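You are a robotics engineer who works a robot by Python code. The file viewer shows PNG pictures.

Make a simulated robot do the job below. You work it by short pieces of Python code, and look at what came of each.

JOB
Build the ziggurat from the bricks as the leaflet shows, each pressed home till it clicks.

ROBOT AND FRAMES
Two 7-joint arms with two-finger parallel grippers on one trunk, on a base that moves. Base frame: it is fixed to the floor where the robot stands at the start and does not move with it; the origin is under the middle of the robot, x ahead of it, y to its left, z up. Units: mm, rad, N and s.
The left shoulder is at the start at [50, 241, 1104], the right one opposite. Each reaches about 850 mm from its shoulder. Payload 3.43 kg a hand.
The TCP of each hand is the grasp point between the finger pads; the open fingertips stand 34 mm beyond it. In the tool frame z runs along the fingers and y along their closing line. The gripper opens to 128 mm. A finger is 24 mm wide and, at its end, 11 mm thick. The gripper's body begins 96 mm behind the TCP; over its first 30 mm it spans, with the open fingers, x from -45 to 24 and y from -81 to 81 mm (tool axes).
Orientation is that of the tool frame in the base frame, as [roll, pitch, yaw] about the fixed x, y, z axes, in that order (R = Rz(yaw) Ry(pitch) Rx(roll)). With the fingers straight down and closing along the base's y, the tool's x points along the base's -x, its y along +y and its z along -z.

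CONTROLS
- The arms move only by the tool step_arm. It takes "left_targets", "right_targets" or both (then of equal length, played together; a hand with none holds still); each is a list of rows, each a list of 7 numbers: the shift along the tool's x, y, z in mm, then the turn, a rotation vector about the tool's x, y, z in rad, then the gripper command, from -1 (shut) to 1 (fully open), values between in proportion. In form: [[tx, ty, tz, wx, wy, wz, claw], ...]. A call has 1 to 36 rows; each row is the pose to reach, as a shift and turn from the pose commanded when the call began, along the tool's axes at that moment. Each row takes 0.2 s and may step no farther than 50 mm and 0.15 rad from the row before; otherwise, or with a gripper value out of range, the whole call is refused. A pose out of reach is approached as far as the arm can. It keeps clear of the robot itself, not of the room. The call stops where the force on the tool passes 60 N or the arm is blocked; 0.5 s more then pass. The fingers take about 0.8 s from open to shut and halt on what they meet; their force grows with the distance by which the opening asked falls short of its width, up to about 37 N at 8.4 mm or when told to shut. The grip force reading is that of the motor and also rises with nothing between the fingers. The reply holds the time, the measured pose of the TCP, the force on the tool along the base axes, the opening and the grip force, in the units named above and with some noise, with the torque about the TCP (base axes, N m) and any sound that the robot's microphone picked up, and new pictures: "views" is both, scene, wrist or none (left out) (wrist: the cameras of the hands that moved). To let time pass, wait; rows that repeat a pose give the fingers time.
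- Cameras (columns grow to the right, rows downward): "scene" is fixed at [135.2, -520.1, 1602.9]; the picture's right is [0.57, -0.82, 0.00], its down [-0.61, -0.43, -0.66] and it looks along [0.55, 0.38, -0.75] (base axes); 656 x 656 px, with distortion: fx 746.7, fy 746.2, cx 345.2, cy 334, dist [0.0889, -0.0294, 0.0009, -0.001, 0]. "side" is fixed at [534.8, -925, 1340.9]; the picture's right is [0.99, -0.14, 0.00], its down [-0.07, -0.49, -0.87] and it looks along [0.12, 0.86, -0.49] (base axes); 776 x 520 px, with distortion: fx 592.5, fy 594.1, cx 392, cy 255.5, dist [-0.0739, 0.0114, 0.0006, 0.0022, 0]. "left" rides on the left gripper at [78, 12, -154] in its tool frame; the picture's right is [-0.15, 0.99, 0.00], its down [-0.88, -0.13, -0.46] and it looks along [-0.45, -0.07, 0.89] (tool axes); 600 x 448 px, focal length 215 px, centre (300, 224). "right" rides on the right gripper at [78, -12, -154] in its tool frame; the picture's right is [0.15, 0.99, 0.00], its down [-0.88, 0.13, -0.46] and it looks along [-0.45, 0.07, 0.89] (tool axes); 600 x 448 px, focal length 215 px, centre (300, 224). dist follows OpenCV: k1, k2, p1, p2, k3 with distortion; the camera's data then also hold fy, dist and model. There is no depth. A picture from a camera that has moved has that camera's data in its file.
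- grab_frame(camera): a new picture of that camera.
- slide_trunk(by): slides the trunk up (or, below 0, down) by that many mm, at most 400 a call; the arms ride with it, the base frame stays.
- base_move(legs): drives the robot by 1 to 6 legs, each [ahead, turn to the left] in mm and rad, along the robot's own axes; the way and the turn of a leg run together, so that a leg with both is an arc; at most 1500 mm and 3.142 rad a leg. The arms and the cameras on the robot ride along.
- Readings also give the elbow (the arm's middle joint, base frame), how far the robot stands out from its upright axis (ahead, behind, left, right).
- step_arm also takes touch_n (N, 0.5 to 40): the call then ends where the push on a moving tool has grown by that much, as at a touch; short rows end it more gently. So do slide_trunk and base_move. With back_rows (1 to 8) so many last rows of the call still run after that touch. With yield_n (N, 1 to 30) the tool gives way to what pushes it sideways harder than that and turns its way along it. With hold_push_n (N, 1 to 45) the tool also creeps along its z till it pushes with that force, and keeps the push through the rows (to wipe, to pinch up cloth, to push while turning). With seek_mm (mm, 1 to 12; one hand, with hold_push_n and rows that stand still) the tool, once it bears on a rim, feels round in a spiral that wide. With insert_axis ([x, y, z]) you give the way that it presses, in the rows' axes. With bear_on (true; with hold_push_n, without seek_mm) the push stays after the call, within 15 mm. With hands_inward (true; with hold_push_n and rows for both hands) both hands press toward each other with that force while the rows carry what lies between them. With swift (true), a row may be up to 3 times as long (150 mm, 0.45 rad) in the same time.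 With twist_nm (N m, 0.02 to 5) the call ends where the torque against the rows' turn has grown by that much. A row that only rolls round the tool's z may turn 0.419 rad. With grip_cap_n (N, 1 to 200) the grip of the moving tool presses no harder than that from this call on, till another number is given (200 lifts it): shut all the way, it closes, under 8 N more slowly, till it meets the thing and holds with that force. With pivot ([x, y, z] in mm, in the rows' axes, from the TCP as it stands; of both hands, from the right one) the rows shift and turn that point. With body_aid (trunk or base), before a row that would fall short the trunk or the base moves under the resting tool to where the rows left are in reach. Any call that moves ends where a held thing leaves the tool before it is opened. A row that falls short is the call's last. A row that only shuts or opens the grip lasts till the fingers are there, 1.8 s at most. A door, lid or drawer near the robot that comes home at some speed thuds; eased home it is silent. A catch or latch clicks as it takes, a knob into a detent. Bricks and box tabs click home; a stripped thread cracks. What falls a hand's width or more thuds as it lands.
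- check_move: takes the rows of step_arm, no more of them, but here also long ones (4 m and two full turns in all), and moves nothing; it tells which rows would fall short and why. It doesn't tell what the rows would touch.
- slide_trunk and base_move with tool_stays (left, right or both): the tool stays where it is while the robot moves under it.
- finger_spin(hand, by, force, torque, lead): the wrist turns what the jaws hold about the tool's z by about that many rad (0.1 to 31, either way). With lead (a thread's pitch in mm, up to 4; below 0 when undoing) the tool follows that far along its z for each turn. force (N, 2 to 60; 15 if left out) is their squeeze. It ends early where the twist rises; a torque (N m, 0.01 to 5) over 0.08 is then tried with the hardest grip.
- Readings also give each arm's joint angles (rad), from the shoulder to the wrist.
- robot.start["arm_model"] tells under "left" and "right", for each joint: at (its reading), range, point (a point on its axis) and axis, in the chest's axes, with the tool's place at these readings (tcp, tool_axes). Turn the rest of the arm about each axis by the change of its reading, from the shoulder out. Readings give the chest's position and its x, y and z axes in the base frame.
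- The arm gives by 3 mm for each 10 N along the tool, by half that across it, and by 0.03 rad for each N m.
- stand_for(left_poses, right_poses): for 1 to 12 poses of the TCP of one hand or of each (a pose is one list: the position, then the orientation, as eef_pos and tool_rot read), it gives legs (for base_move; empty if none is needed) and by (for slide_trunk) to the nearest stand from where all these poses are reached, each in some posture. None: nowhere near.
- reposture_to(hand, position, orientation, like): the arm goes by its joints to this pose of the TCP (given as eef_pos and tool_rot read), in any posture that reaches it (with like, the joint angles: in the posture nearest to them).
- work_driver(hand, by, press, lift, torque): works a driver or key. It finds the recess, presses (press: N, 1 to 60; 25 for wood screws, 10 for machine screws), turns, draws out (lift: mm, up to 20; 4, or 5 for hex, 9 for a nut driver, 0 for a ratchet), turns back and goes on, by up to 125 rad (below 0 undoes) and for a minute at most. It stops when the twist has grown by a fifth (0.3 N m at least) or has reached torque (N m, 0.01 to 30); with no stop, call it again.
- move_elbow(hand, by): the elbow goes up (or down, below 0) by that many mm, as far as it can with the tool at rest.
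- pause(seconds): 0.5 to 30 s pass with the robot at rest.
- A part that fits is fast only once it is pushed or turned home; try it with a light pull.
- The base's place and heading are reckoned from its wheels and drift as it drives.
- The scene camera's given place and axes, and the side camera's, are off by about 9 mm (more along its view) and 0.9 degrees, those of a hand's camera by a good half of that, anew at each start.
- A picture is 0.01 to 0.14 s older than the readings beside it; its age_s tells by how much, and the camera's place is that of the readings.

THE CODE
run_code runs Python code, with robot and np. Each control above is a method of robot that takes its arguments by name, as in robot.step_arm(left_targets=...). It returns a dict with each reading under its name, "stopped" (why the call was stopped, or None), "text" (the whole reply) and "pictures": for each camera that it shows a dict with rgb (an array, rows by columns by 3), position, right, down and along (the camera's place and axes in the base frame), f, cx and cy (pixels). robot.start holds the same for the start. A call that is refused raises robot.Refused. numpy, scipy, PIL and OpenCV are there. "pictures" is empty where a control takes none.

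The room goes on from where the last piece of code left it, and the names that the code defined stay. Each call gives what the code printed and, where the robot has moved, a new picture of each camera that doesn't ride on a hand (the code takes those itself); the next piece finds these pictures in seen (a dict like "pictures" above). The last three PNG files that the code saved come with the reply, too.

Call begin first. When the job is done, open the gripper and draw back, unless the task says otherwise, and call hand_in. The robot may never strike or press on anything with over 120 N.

Request:
begin()

```text
The code runs in /workdir/runs/start0.
t: 0.0
left_eef_pos: [434.2, 70.8, 1103.6]
left_tool_rot: [3.141, -0.001, -3.139]
left_force: [0.6, -0.9, 0.7]
left_torque: [-0.01, 0.02, 0.03]
left_gripper_width: 128.1
left_gripper_force: 0.1
left_joint angles: [1.988, 0.339, -1.381, 1.452, -1.196, 1.925, -1.92]
left_elbow: [324.1, 324.5, 1231.7]
right_eef_pos: [292.1, -232.1, 1118.2]
right_tool_rot: [-3.141, 0.001, 3.139]
right_force: [-0.3, -0.3, -0.3]
right_torque: [0.04, 0.02, -0.01]
right_gripper_width: 128.0
right_gripper_force: 0.1
right_joint angles: [-0.168, 2.309, 0.84, 2.059, -0.66, 1.641, -2.227]
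right_elbow: [100.7, -462.1, 1321.3]
trunk travel left (down, up): [-275.0, 126.0]
robot x, y, heading: [1.1, 3.0, 0.006]
stands out: [480.0, 280.0, 391.0, 533.0]
chest position: [-1.5, 0.6, 1104.6]
chest axes: [[1.0, 0.0, 0.0], [0.0, 1.0, 0.0], [0.0, 0.0, 1.0]]
at 0 s; pictures: scene, side
```

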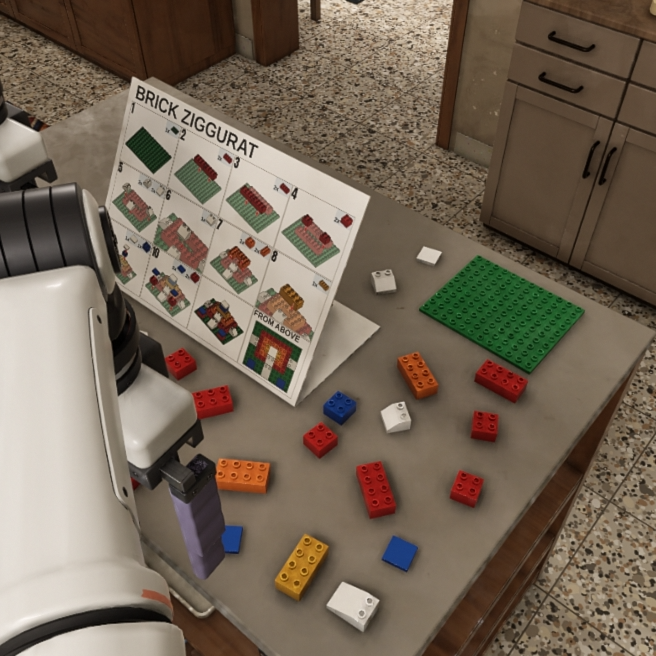

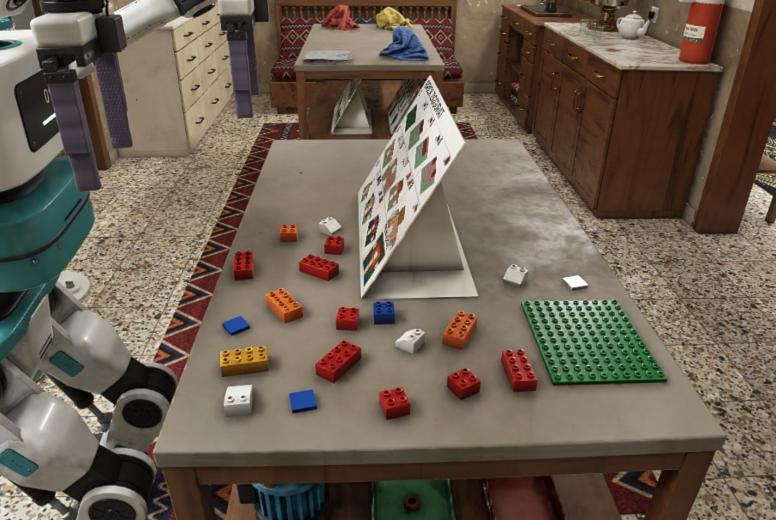

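```python
import numpy as np, cv2
from PIL import Image
print(robot.start.keys())
for k,v in robot.start.items():
    if k not in('pictures','text'): print(k,v)
for c,p in robot.start['pictures'].items():
    print(c,{k:(v if k!='rgb' else v.shape) for k,v in p.items()})
L=robot.grab_frame(camera='left'); R=robot.grab_frame(camera='right')
print(L.keys())
for r in (L,R):
  for c,p in r['pictures'].items():
    print(c,{k:(v if k!='rgb' else v.shape) for k,v in p.items()})
    Image.fromarray(p['rgb']).resize((1200,896),Image.LANCZOS).save(c+'.png')
im=robot.start['pictures']['scene']['rgb']
Image.fromarray(im[60:420,90:400]).resize((1240,1440),Image.LANCZOS).save('leaf.png')
```

```text
dict_keys(['stopped', 'text', 't', 'left_eef_pos', 'left_tool_rot', 'left_force', 'left_torque', 'left_gripper_width', 'left_gripper_force', 'left_joint angles', 'left_elbow', 'right_eef_pos', 'right_tool_rot', 'right_force', 'right_torque', 'right_gripper_width', 'right_gripper_force', 'right_joint angles', 'right_elbow', 'trunk travel left (down, up)', 'robot x, y, heading', 'stands out', 'chest position', 'chest axes', 'pictures', 'arm_model'])
stopped None
t 0.0
left_eef_pos [434.2, 70.8, 1103.6]
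left_tool_rot [3.141, -0.001, -3.139]
left_force [0.6, -0.9, 0.7]
left_torque [-0.01, 0.02, 0.03]
left_gripper_width 128.1
left_gripper_force 0.1
left_joint angles [1.988, 0.339, -1.381, 1.452, -1.196, 1.925, -1.92]
left_elbow [324.1, 324.5, 1231.7]
right_eef_pos [292.1, -232.1, 1118.2]
right_tool_rot [-3.141, 0.001, 3.139]
right_force [-0.3, -0.3, -0.3]
right_torque [0.04, 0.02, -0.01]
right_gripper_width 128.0
right_gripper_force 0.1
right_joint angles [-0.168, 2.309, 0.84, 2.059, -0.66, 1.641, -2.227]
right_elbow [100.7, -462.1, 1321.3]
trunk travel left (down, up) [-275.0, 126.0]
robot x, y, heading [1.1, 3.0, 0.006]
stands out [480.0, 280.0, 391.0, 533.0]
chest position [-1.5, 0.6, 1104.6]
chest axes [[1.0, 0.0, 0.0], [0.0, 1.0, 0.0], [0.0, 0.0, 1.0]]
arm_model {'left': {'at': [1.98776, 0.33929, -1.38056, 1.45281, -1.19607, 1.9258, -1.92021], 'range': [[-1.15192, 2.96706], [-0.40143, 2.56563], [-2.56563, 2.56563], [0.03491, 2.51327], [-2.86234, 2.86234], [-2.00713, 2.00713], [-3.00197, 3.00197]], 'point': [[50.0, 176.7, 0.0], [50.0, 241.1, 0.0], [130.2, 272.1, 35.5], [321.7, 325.8, 124.5], [369.3, 250.1, 164.8], [435.0, 70.5, 235.8], [435.0, 70.4, 180.8]], 'axis': [[0.0, -1.0, 0.0], [-0.405, 0.0, 0.9143], [-0.8622, -0.3328, -0.3819], [0.4552, -0.1784, -0.8723], [-0.3222, 0.8803, -0.3481], [0.9391, 0.3437, 0.0003], [-0.0004, 0.0005, 1.0]], 'slides': [False, False, False, False, False, False, False], 'tcp': [435.1, 70.4, -0.2], 'tool_axes': [[-1.0, -0.0016, -0.0004], [-0.0016, 1.0, -0.0005], [0.0004, -0.0005, -1.0]]}, 'right': {'at': [-0.16738, 2.3082, 0.8395, 2.05949, -0.66026, 1.64026, -2.22739], 'range': [[-1.15192, 2.96706], [-0.40143, 2.56563], [-2.56563, 2.56563], [0.03491, 2.51327], [-2.86234, 2.86234], [-2.00713, 2.00713], [-3.00197, 3.00197]], 'point': [[50.0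, -176.8, 0.0], [50.0, -241.2, 0.0], [60.4, -310.0, 61.7], [99.7, -460.6, 214.2], [167.3, -393.2, 236.7], [291.7, -232.2, 251.0], [291.8, -232.1, 196.0]], 'axis': [[0.0, -1.0, 0.0], [-0.986, 0.0, 0.1665], [0.112, -0.7402, 0.663], [-0.6515, 0.4491, 0.6114], [0.6099, 0.7894, 0.0701], [-0.7913, 0.6114, -0.0005], [0.0009, 0.0003, -1.0]], 'slides': [False, False, False, False, False, False, False], 'tcp': [291.9, -232.1, 15.0], 'tool_axes': [[-1.0, 0.0013, -0.0009], [0.0013, 1.0, 0.0003], [0.0009, 0.0003, -1.0]]}}
scene {'position': array([ 135.2, -520.1, 1602.9]), 'right': array([ 0.5695, -0.822 ,  0.    ]), 'down': array([-0.6142, -0.4256, -0.6645]), 'along': array([ 0.5462,  0.3785, -0.7473]), 'f': 746.7, 'cx': 345.2, 'cy': 334.0, 'fy': 746.2, 'dist': array([ 0.0889, -0.0294,  0.0009, -0.001 ,  0.    ]), 'model': 'radial', 'age_s': 0.123, 'rgb': (656, 656, 3)}
right {'position': array([ 214. , -242.6, 1271.7]), 'right': array([-1.454e-01,  9.894e-01,  9.000e-04]), 'down': array([0.8801, 0.129 , 0.4569]), 'along': array([ 0.452 ,  0.0673, -0.8895]), 'f': 215.4, 'cx': 300.0, 'cy': 224.0, 'age_s': 0.039, 'rgb': (448, 600, 3)}
left {'position': array([ 357.3,   82.2, 1256.5]), 'right': array([ 0.1457,  0.9894, -0.0015]), 'down': array([ 0.8807, -0.129 ,  0.4557]), 'along': array([ 0.4506, -0.0676, -0.8902]), 'f': 215.4, 'cx': 300.0, 'cy': 224.0, 'age_s': 0.041, 'rgb': (448, 600, 3)}
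side {'position': array([ 534.8, -925. , 1340.9]), 'right': array([ 0.9907, -0.1362,  0.    ]), 'down': array([-0.0671, -0.4882, -0.8702]), 'along': array([ 0.1185,  0.862 , -0.4928]), 'f': 592.5, 'cx': 392.0, 'cy': 255.5, 'fy': 594.1, 'dist': array([-0.0739,  0.0114,  0.0006,  0.0022,  0.    ]), 'model': 'radial', 'age_s': 0.105, 'rgb': (520, 776, 3)}
dict_keys(['stopped', 'text', 'taken', 'pictures'])
left {'position': array([ 357.3,   82.2, 1256.5]), 'right': array([ 0.1457,  0.9894, -0.0015]), 'down': array([ 0.8807, -0.129 ,  0.4557]), 'along': array([ 0.4506, -0.0676, -0.8902]), 'f': 215.4, 'cx': 300.0, 'cy': 224.0, 'age_s': 0.041, 'rgb': (448, 600, 3)}
right {'position': array([ 214. , -242.6, 1271.7]), 'right': array([-1.454e-01,  9.894e-01,  9.000e-04]), 'down': array([0.8801, 0.129 , 0.4569]), 'along': array([ 0.452 ,  0.0673, -0.8895]), 'f': 215.4, 'cx': 300.0, 'cy': 224.0, 'age_s': 0.039, 'rgb': (448, 600, 3)}
at 0 s; pictures: left.png, right.png, leaf.png
```

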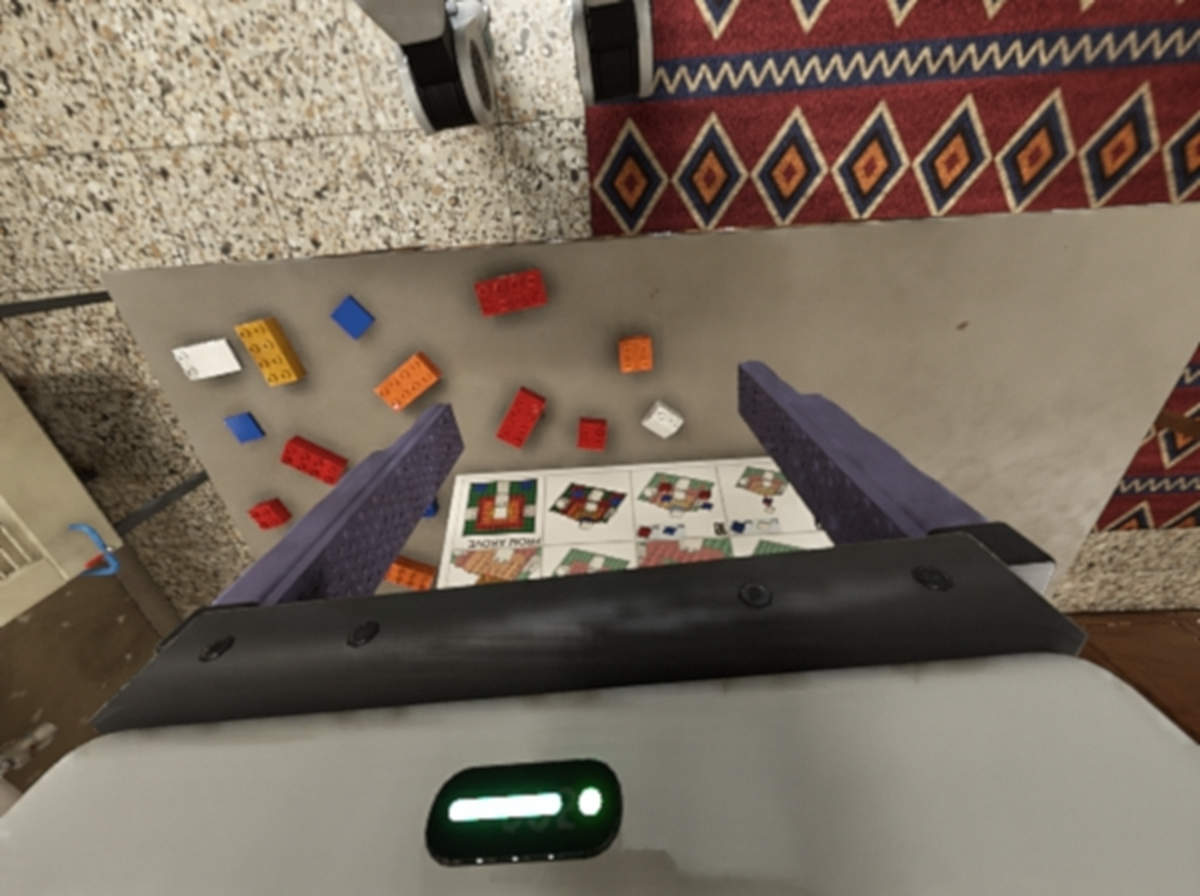

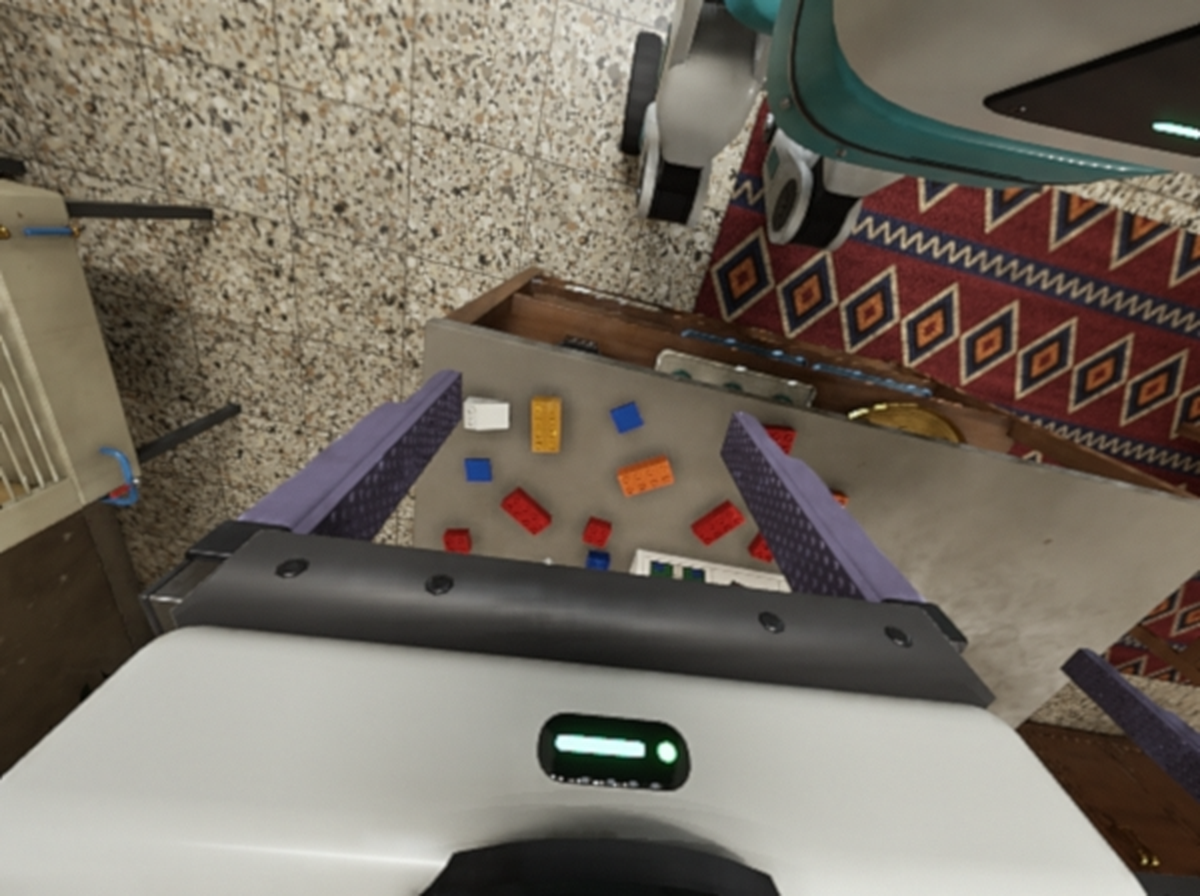

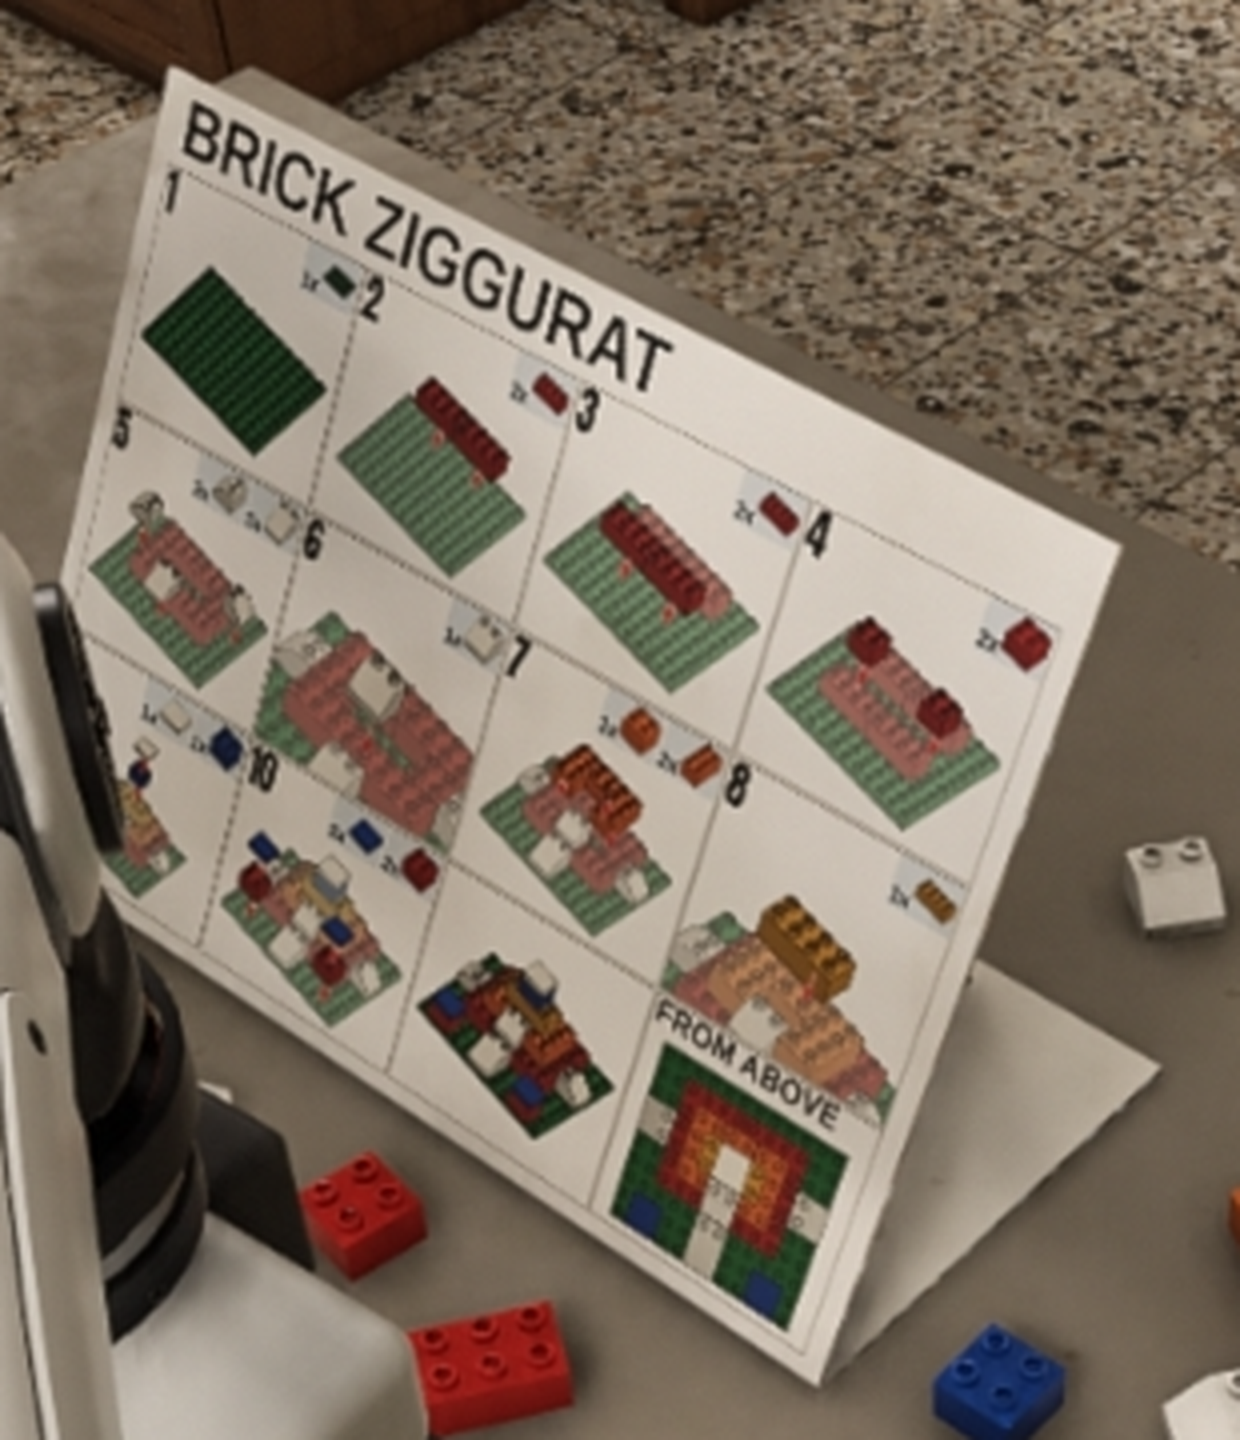

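```python
from scipy.spatial.transform import Rotation as Rot
import time
def Kof(p): return np.array([[p['f'],0,p['cx']],[0,p.get('fy',p['f']),p['cy']],[0,0,1.]])
def Dof(p): return np.array(p.get('dist',np.zeros(5)),float)
def Rof(p):
    M=np.array([p['right'],p['down'],p['along']],float); U,_,Vt=np.linalg.svd(M); return U@Vt
def ray(p,u,v):
    q=cv2.undistortPoints(np.array([[[u,v]]],float),Kof(p),Dof(p))[0,0]
    d=Rof(p).T@np.array([q[0],q[1],1.]); return d/np.linalg.norm(d)
def proj(p,P):
    P=np.atleast_2d(np.array(P,float)); Q=(P-p['position'])@Rof(p).T
    uv,_=cv2.projectPoints(Q,np.zeros(3),np.zeros(3),Kof(p),Dof(p)); return uv[:,0]
def onz(p,u,v,z):
    d=ray(p,u,v); return p['position']+d*(z-p['position'][2])/d[2]
def tri(obs):
    A=np.zeros((3,3));b=np.zeros(3)
    for p,u,v in obs:
        d=ray(p,u,v);M=np.eye(3)-np.outer(d,d);A+=M;b+=M@p['position']
    X=np.linalg.solve(A,b)
    return X,[np.linalg.norm(np.cross(X-p['position'],ray(p,u,v))).round(1) for p,u,v in obs]
np.set_printoptions(precision=2,suppress=True,linewidth=160)
S0=robot.start['pictures']['scene'];D0=robot.start['pictures']['side']
L0=L['pictures']['left'];R0=R['pictures']['right']
for n,a,b in [('leaf TR',(370,196),(465,143)),('leaf BR',(295,406),(361,297)),('leaf TL',(132,77),(429,76)),
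  ('plate1',(419,309),(521,302)),('plate2',(478,256),(617,300)),('plate3',(584,310),(667,379)),('plate4',(531,371),(553,383)),
  ('blue tile',(400,552),(303,400)),('white tile',(429,255),(575,282)),('foot',(380,327),(478,295)),('tablecorner',(654,333),(724,436))]:
    print(n,*tri([(S0,*a),(D0,*b)]))
print(tri([(S0,400,552),(D0,303,400),(L0,122,213),(R0,239,235)]))
Image.fromarray(D0['rgb'][190:440,190:690]).resize((2000,1000),Image.LANCZOS).save('a.png')
Image.fromarray(S0['rgb'][230:650,150:600]).resize((1350,1260),Image.LANCZOS).save('b.png')
```

```text
leaf TR [ 740.95 -139.58 1058.74] [np.float64(10.1), np.float64(10.1)]
leaf BR [ 586.88 -128.17  805.04] [np.float64(9.6), np.float64(9.6)]
leaf TL [ 769.68  276.65 1059.46] [np.float64(10.2), np.float64(10.2)]
plate1 [ 841.8  -168.53  797.26] [np.float64(11.1), np.float64(11.1)]
plate2 [ 999.03 -185.37  796.37] [np.float64(12.4), np.float64(12.4)]
plate3 [ 984.85 -370.46  791.53] [np.float64(10.8), np.float64(10.8)]
plate4 [ 825.43 -357.7   796.32] [np.float64(8.6), np.float64(8.6)]
blue tile [ 492.24 -349.35  801.77] [np.float64(8.0), np.float64(8.0)]
white tile [ 955.41 -119.55  795.26] [np.float64(10.8), np.float64(10.8)]
foot [ 777.46 -140.33  798.07] [np.float64(11.3), np.float64(11.3)]
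tablecorner [1009.55 -470.14  780.76] [np.float64(10.8), np.float64(10.8)]
(array([ 495.39, -351.66,  807.02]), [np.float64(12.3), np.float64(4.3), np.float64(2.6), np.float64(6.2)])
at 0 s; pictures: a.png, b.png
```

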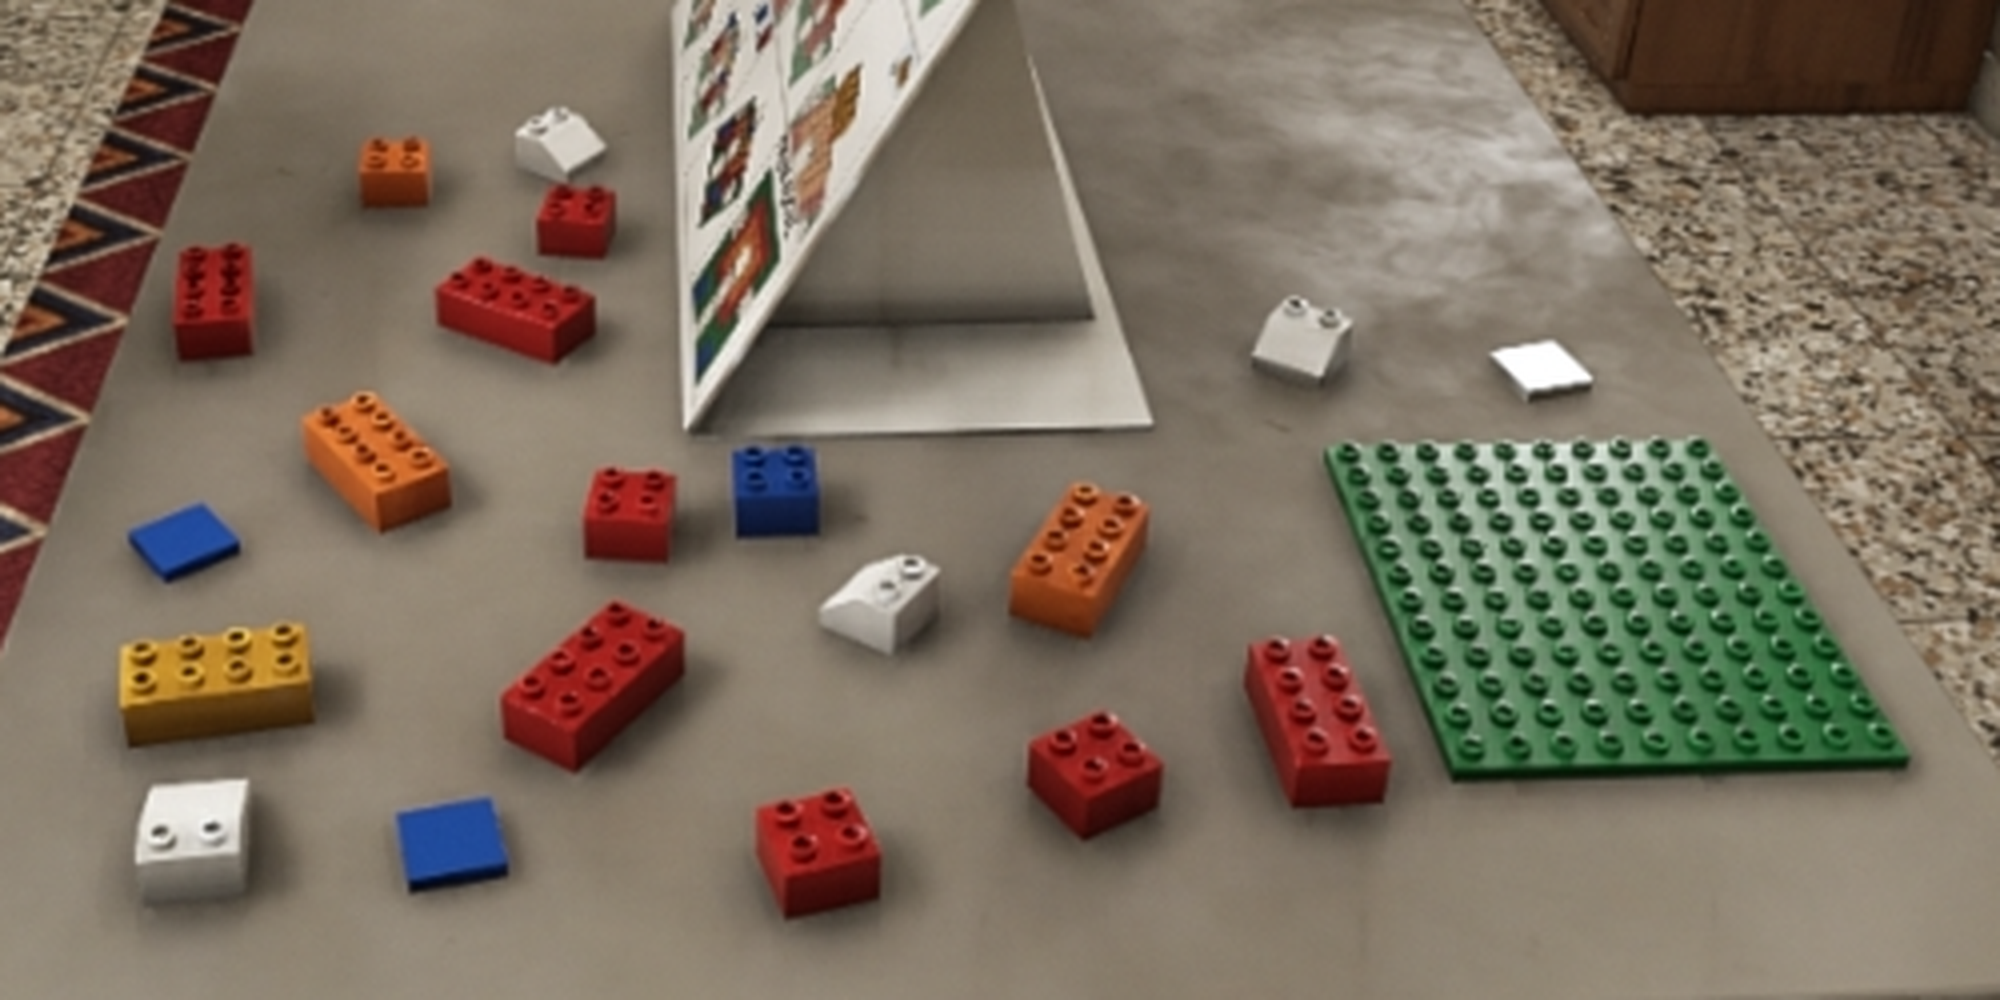

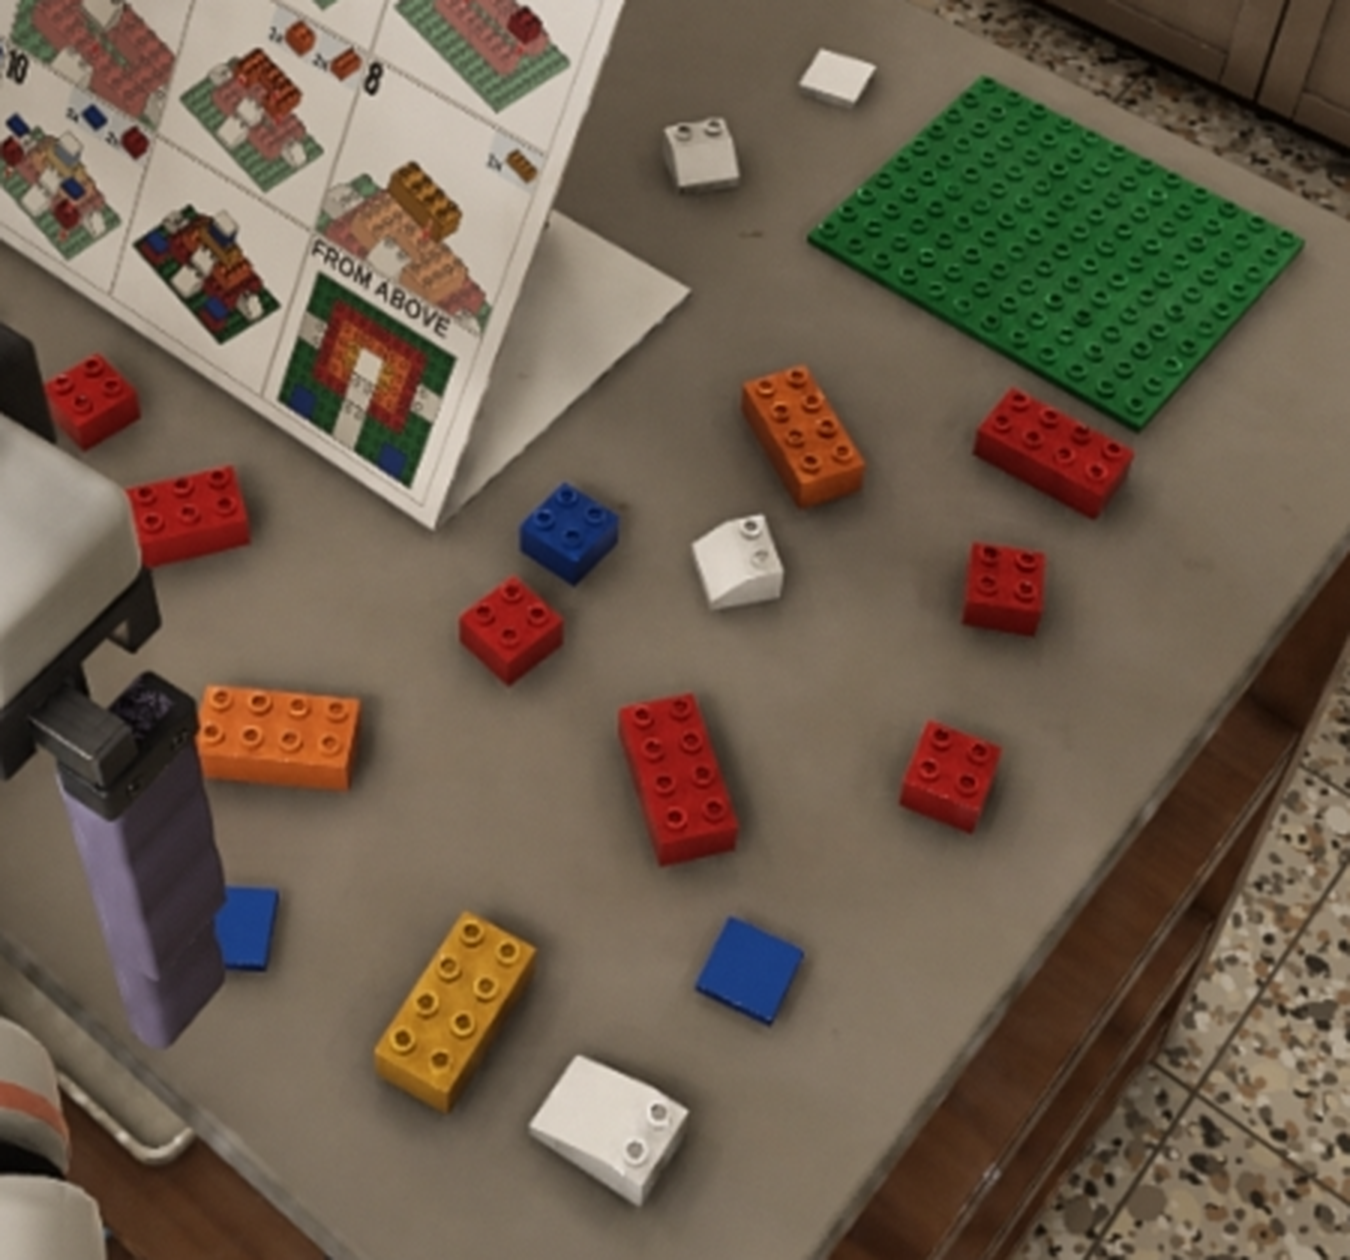

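```python
ST={'r':robot.start}
GR={'left':1.0,'right':1.0}
def upd(r):
    ST['r']=r; return r
def pose(h,r=None):
    r=r or ST['r']; return np.array(r[h+'_eef_pos'],float),Rot.from_euler('xyz',r[h+'_tool_rot']).as_matrix()
def Rz(a): return Rot.from_euler('z',a).as_matrix()
def Ry(a): return Rot.from_euler('y',a).as_matrix()
def Rx(a): return Rot.from_euler('x',a).as_matrix()
RD=np.diag([-1.,1,-1])
def Rdown(yaw=0,pitch=0): return Rz(yaw)@Ry(-pitch)@RD
def eul(R): return list(map(float,Rot.from_matrix(R).as_euler('xyz')))
def g_of(w): return float(np.clip(w/64.-1,-1,1))
def rows_to(h,P,R,g=None,step=35,astep=0.12,minn=1):
    p0,R0=pose(h); g=GR[h] if g is None else g
    d=R0.T@(np.array(P,float)-p0); w=Rot.from_matrix(R0.T@R).as_rotvec()
    n=max(minn,int(np.ceil(max(np.linalg.norm(d)/step,np.linalg.norm(w)/astep))))
    return [list(map(float,list(d*i/n)+list(w*i/n)+[g])) for i in range(1,n+1)]
def brief(h,r=None):
    r=r or ST['r']
    print(h,'t',r['t'],'pos',r[h+'_eef_pos'],'rot',r[h+'_tool_rot'],'F',r[h+'_force'],'w',r[h+'_gripper_width'],'gf',r[h+'_gripper_force'],'stop',r['stopped'])
def move(h,P,R=None,g=None,step=35,astep=0.12,quiet=False,**kw):
    if R is None: R=pose(h)[1]
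    if g is not None: GR[h]=g
    for it in range(4):
        rows=rows_to(h,P,R,None,step,astep)
        r=upd(robot.step_arm(**{h+'_targets':rows[:36]},**kw))
        if len(rows)<=36 or r['stopped']: break
    if not quiet or r['stopped']: brief(h)
    return r
def chk(h,P,R):
    rows=rows_to(h,P,R,None,50,0.15)[:36]
    r=robot.check_move(**{h+'_targets':rows}); return r['text']
def grab(c): return robot.grab_frame(camera=c)['pictures'][c]
def save(p,name,s=2,box=None,rot=False):
    im=p['rgb'] if isinstance(p,dict) else p
    if box: im=im[box[1]:box[3],box[0]:box[2]]
    if rot: im=im[::-1,::-1]
    Image.fromarray(np.ascontiguousarray(im)).resize((int(im.shape[1]*s),int(im.shape[0]*s)),Image.LANCZOS).save(name)
LB=np.array([615,288,803.]);RB=np.array([587,-128,803.]);RT=np.array([741,-140,1059.]);LT=np.array([770,277,1059.])
eu=(RB-LB)/np.linalg.norm(RB-LB); ev=(RT-RB)/np.linalg.norm(RT-RB); en=np.cross(eu,ev); print(eu,ev,en)
def leafpose(u,v,th=np.radians(10),c=40):
    # camera looks at leaflet point (u,v) 6 deg outward of tool z
    z=-en*np.cos(th)+ev*np.sin(th); y=-eu; x=np.cross(y,z); R=np.c_[x,y,z]
    U,_,Vt=np.linalg.svd(R);R=U@Vt
    d=c+188*np.cos(th)-66*np.sin(th)
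    a=th-np.radians(4); vd=-en*np.cos(a)+ev*np.sin(a)
    cam=LB+eu*u+ev*v-vd*d/np.cos(a)
    return cam-R@np.array([78,12,-154.]),R
for u,v in[(100,130),(100,40),(300,130),(300,220)]:
    P,Rr=leafpose(u,v);print(P,eul(Rr)); print(chk('left',P,Rr))
```

```text
[-0.07 -1.    0.  ] [ 0.52 -0.04  0.86] [-0.85  0.06  0.52]
[ 651.68  172.62 1022.78] [-3.1411190462273475, 1.2024483962368375, 3.0743863278074284]
every row is in reach
[605.33 176.23 945.73] [-3.1411190462273475, 1.2024483962368375, 3.0743863278074284]
left hand would fall short: row 9 (row 9: joint 5 at its end (1 is at the shoulder); short by 8.0 mm and 0.035 rad; another posture of the arm reaches the last pose; with body_aid the robot looks for a place from which the rows are in reach)
[ 638.25  -26.93 1022.78] [-3.1411190462273475, 1.2024483962368375, 3.0743863278074284]
every row is in reach
[ 684.61  -30.54 1099.84] [-3.1411190462273475, 1.2024483962368375, 3.0743863278074284]
every row is in reach
at 0 s; pictures: scene, side
```

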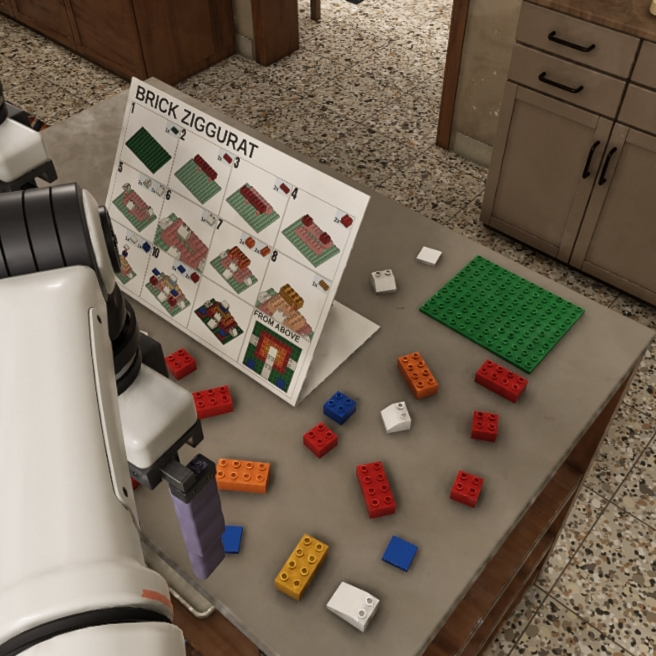

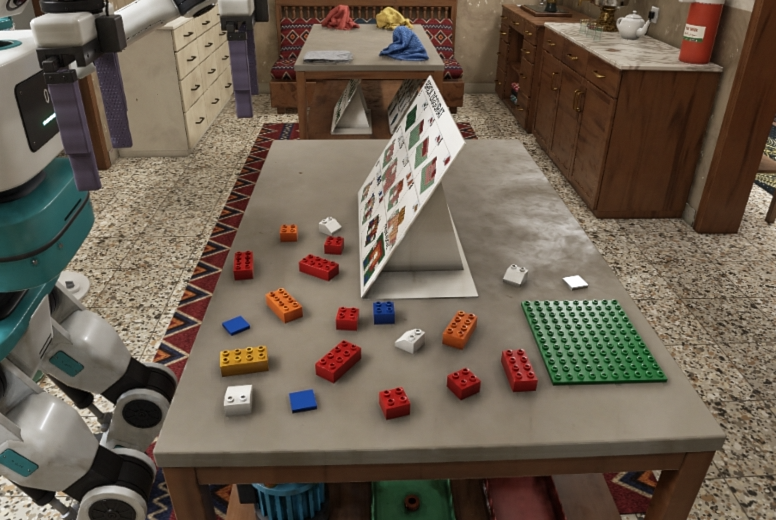

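```python
P,Rr=leafpose(110,130,c=70)
move('left',P,Rr)
p=grab('left');LV=[p]
save(p,'a.png',2.5,rot=True)
```

```text
left t 2.7 pos [626.0, 164.9, 1035.2] rot [-3.141, 1.204, 3.073] F [-0.5, 1.1, -0.1] w 128.1 gf 0.0 stop None
at 3 s; pictures: scene, side, a.png
```

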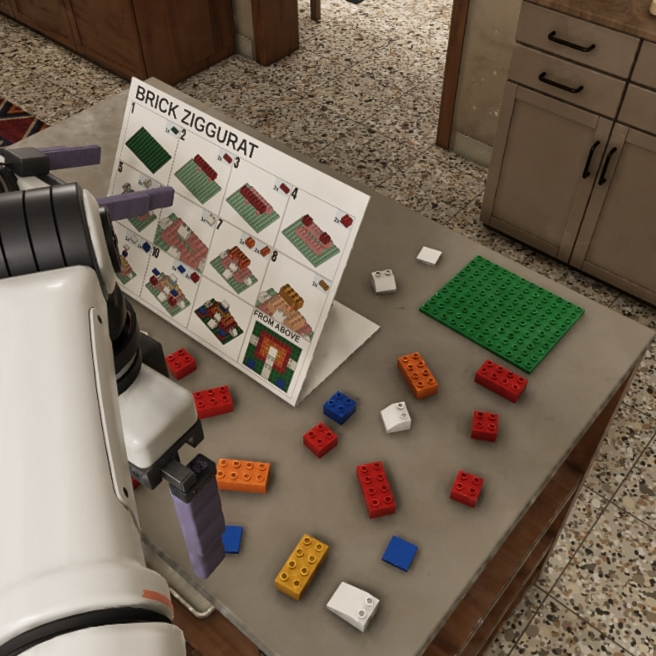

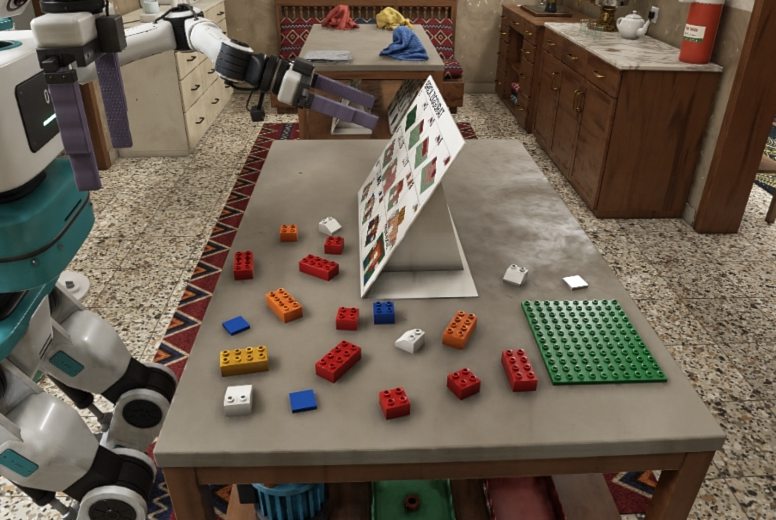

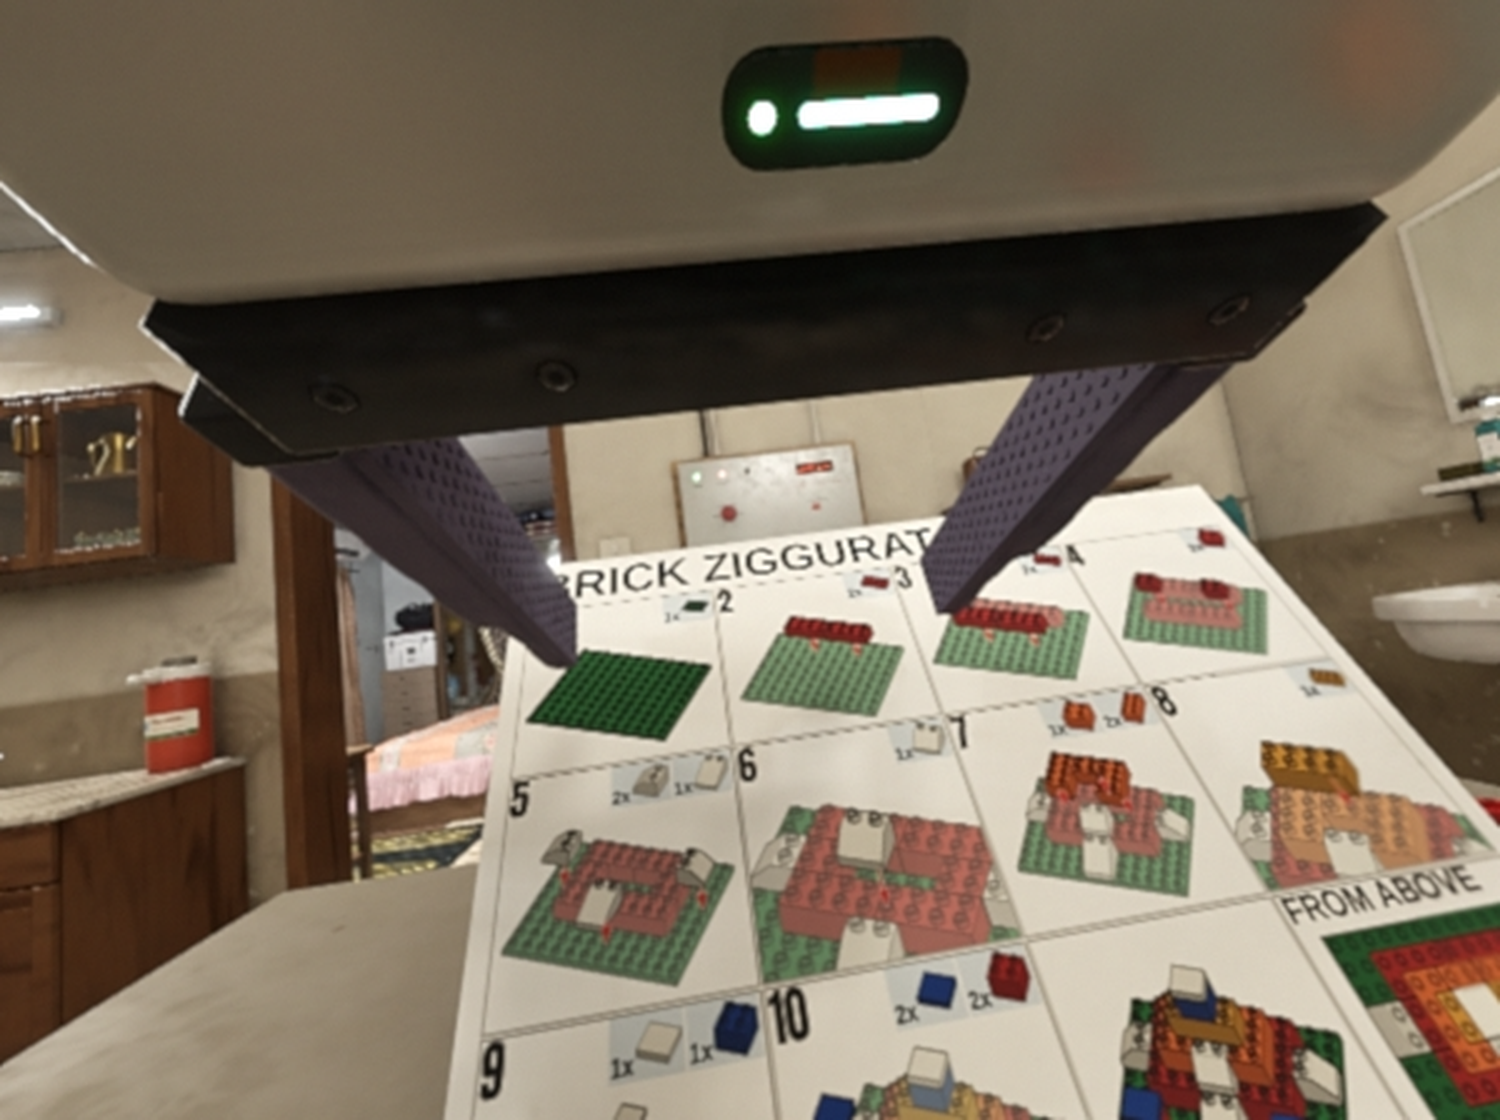

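```python
def leafpose(u,v,th=np.radians(15),c=35):
    z=-en*np.cos(th)+ev*np.sin(th); y=-eu; x=np.cross(y,z); R=np.c_[x,y,z]
    U,_,Vt=np.linalg.svd(R);R=U@Vt
    d=c+188*np.cos(th)-66*np.sin(th)
    a=th-np.radians(5); vd=-en*np.cos(a)+ev*np.sin(a)
    cam=LB+eu*u+ev*v-vd*d/np.cos(a)
    return cam-R@np.array([78,12,-154.]),R
def rect(p,u0,u1,v0,v1,s=8):
    uu,vv=np.meshgrid(np.arange(u0,u1,1/s),np.arange(v1,v0,-1/s))
    P=LB+uu[...,None]*eu+vv[...,None]*ev
    Q=(P-p['position'])@Rof(p).T
    mx=(Q[...,0]/Q[...,2]*p['f']+p['cx']).astype('f');my=(Q[...,1]/Q[...,2]*p['f']+p['cy']).astype('f')
    return cv2.remap(p['rgb'],mx,my,cv2.INTER_LANCZOS4)
PV={}
for key,(u,v) in [(5,(60,135)),(1,(60,222)),(2,(158,222)),(3,(260,222)),(4,(350,222)),(8,(350,135)),(7,(260,135)),(6,(158,135))]:
    P,Rr=leafpose(u,v)
    t=chk('left',P,Rr)
    if 'every row' not in t: print(key,t); continue
    r=move('left',P,Rr)
    if r['stopped']: break
    PV[key]=(u,v,[grab('left') for i in range(3)])
def panel(k,s=8):
    u,v,ps=PV[k]
    return np.mean([rect(p,u-62,u+62,v-52,v+52,s) for p in ps],0).astype('uint8')
Image.fromarray(np.hstack([panel(k) for k in(1,2)])).save('a.png')
Image.fromarray(np.hstack([panel(k) for k in(3,4)])).save('b.png')
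Image.fromarray(np.hstack([panel(k) for k in(5,6)])).save('c.png')
```

```text
left t 3.6 pos [658.1, 211.4, 1023.6] rot [3.141, 1.291, 3.072] F [0.3, -0.9, -0.3] w 128.1 gf 0.1 stop None
left t 4.6 pos [704.2, 208.3, 1099.4] rot [-3.14, 1.288, 3.076] F [-0.2, -0.5, -0.5] w 128.1 gf 0.0 stop None
left t 5.7 pos [697.1, 109.6, 1099.7] rot [3.14, 1.291, 3.077] F [0.0, 0.1, 0.4] w 128.1 gf 0.0 stop None
left t 6.7 pos [694.3, 10.4, 1095.4] rot [3.139, 1.286, 3.07] F [-0.3, 0.6, 0.7] w 128.1 gf 0.1 stop None
left t 7.8 pos [685.0, -80.9, 1098.2] rot [-3.123, 1.29, 3.089] F [-0.1, 0.7, 0.5] w 128.1 gf 0.0 stop None
left t 8.8 pos [641.2, -77.3, 1025.9] rot [3.133, 1.292, 3.062] F [0.1, 0.6, 0.1] w 128.1 gf 0.1 stop None
left t 10.0 pos [647.1, 14.8, 1022.9] rot [3.136, 1.291, 3.071] F [-0.3, 0.5, 0.4] w 128.1 gf 0.0 stop None
left t 11.1 pos [654.6, 113.8, 1024.7] rot [3.136, 1.291, 3.071] F [0.5, 0.0, 0.6] w 128.1 gf 0.1 stop None
at 11 s; pictures: scene, side, a.png, b.png, c.png
```

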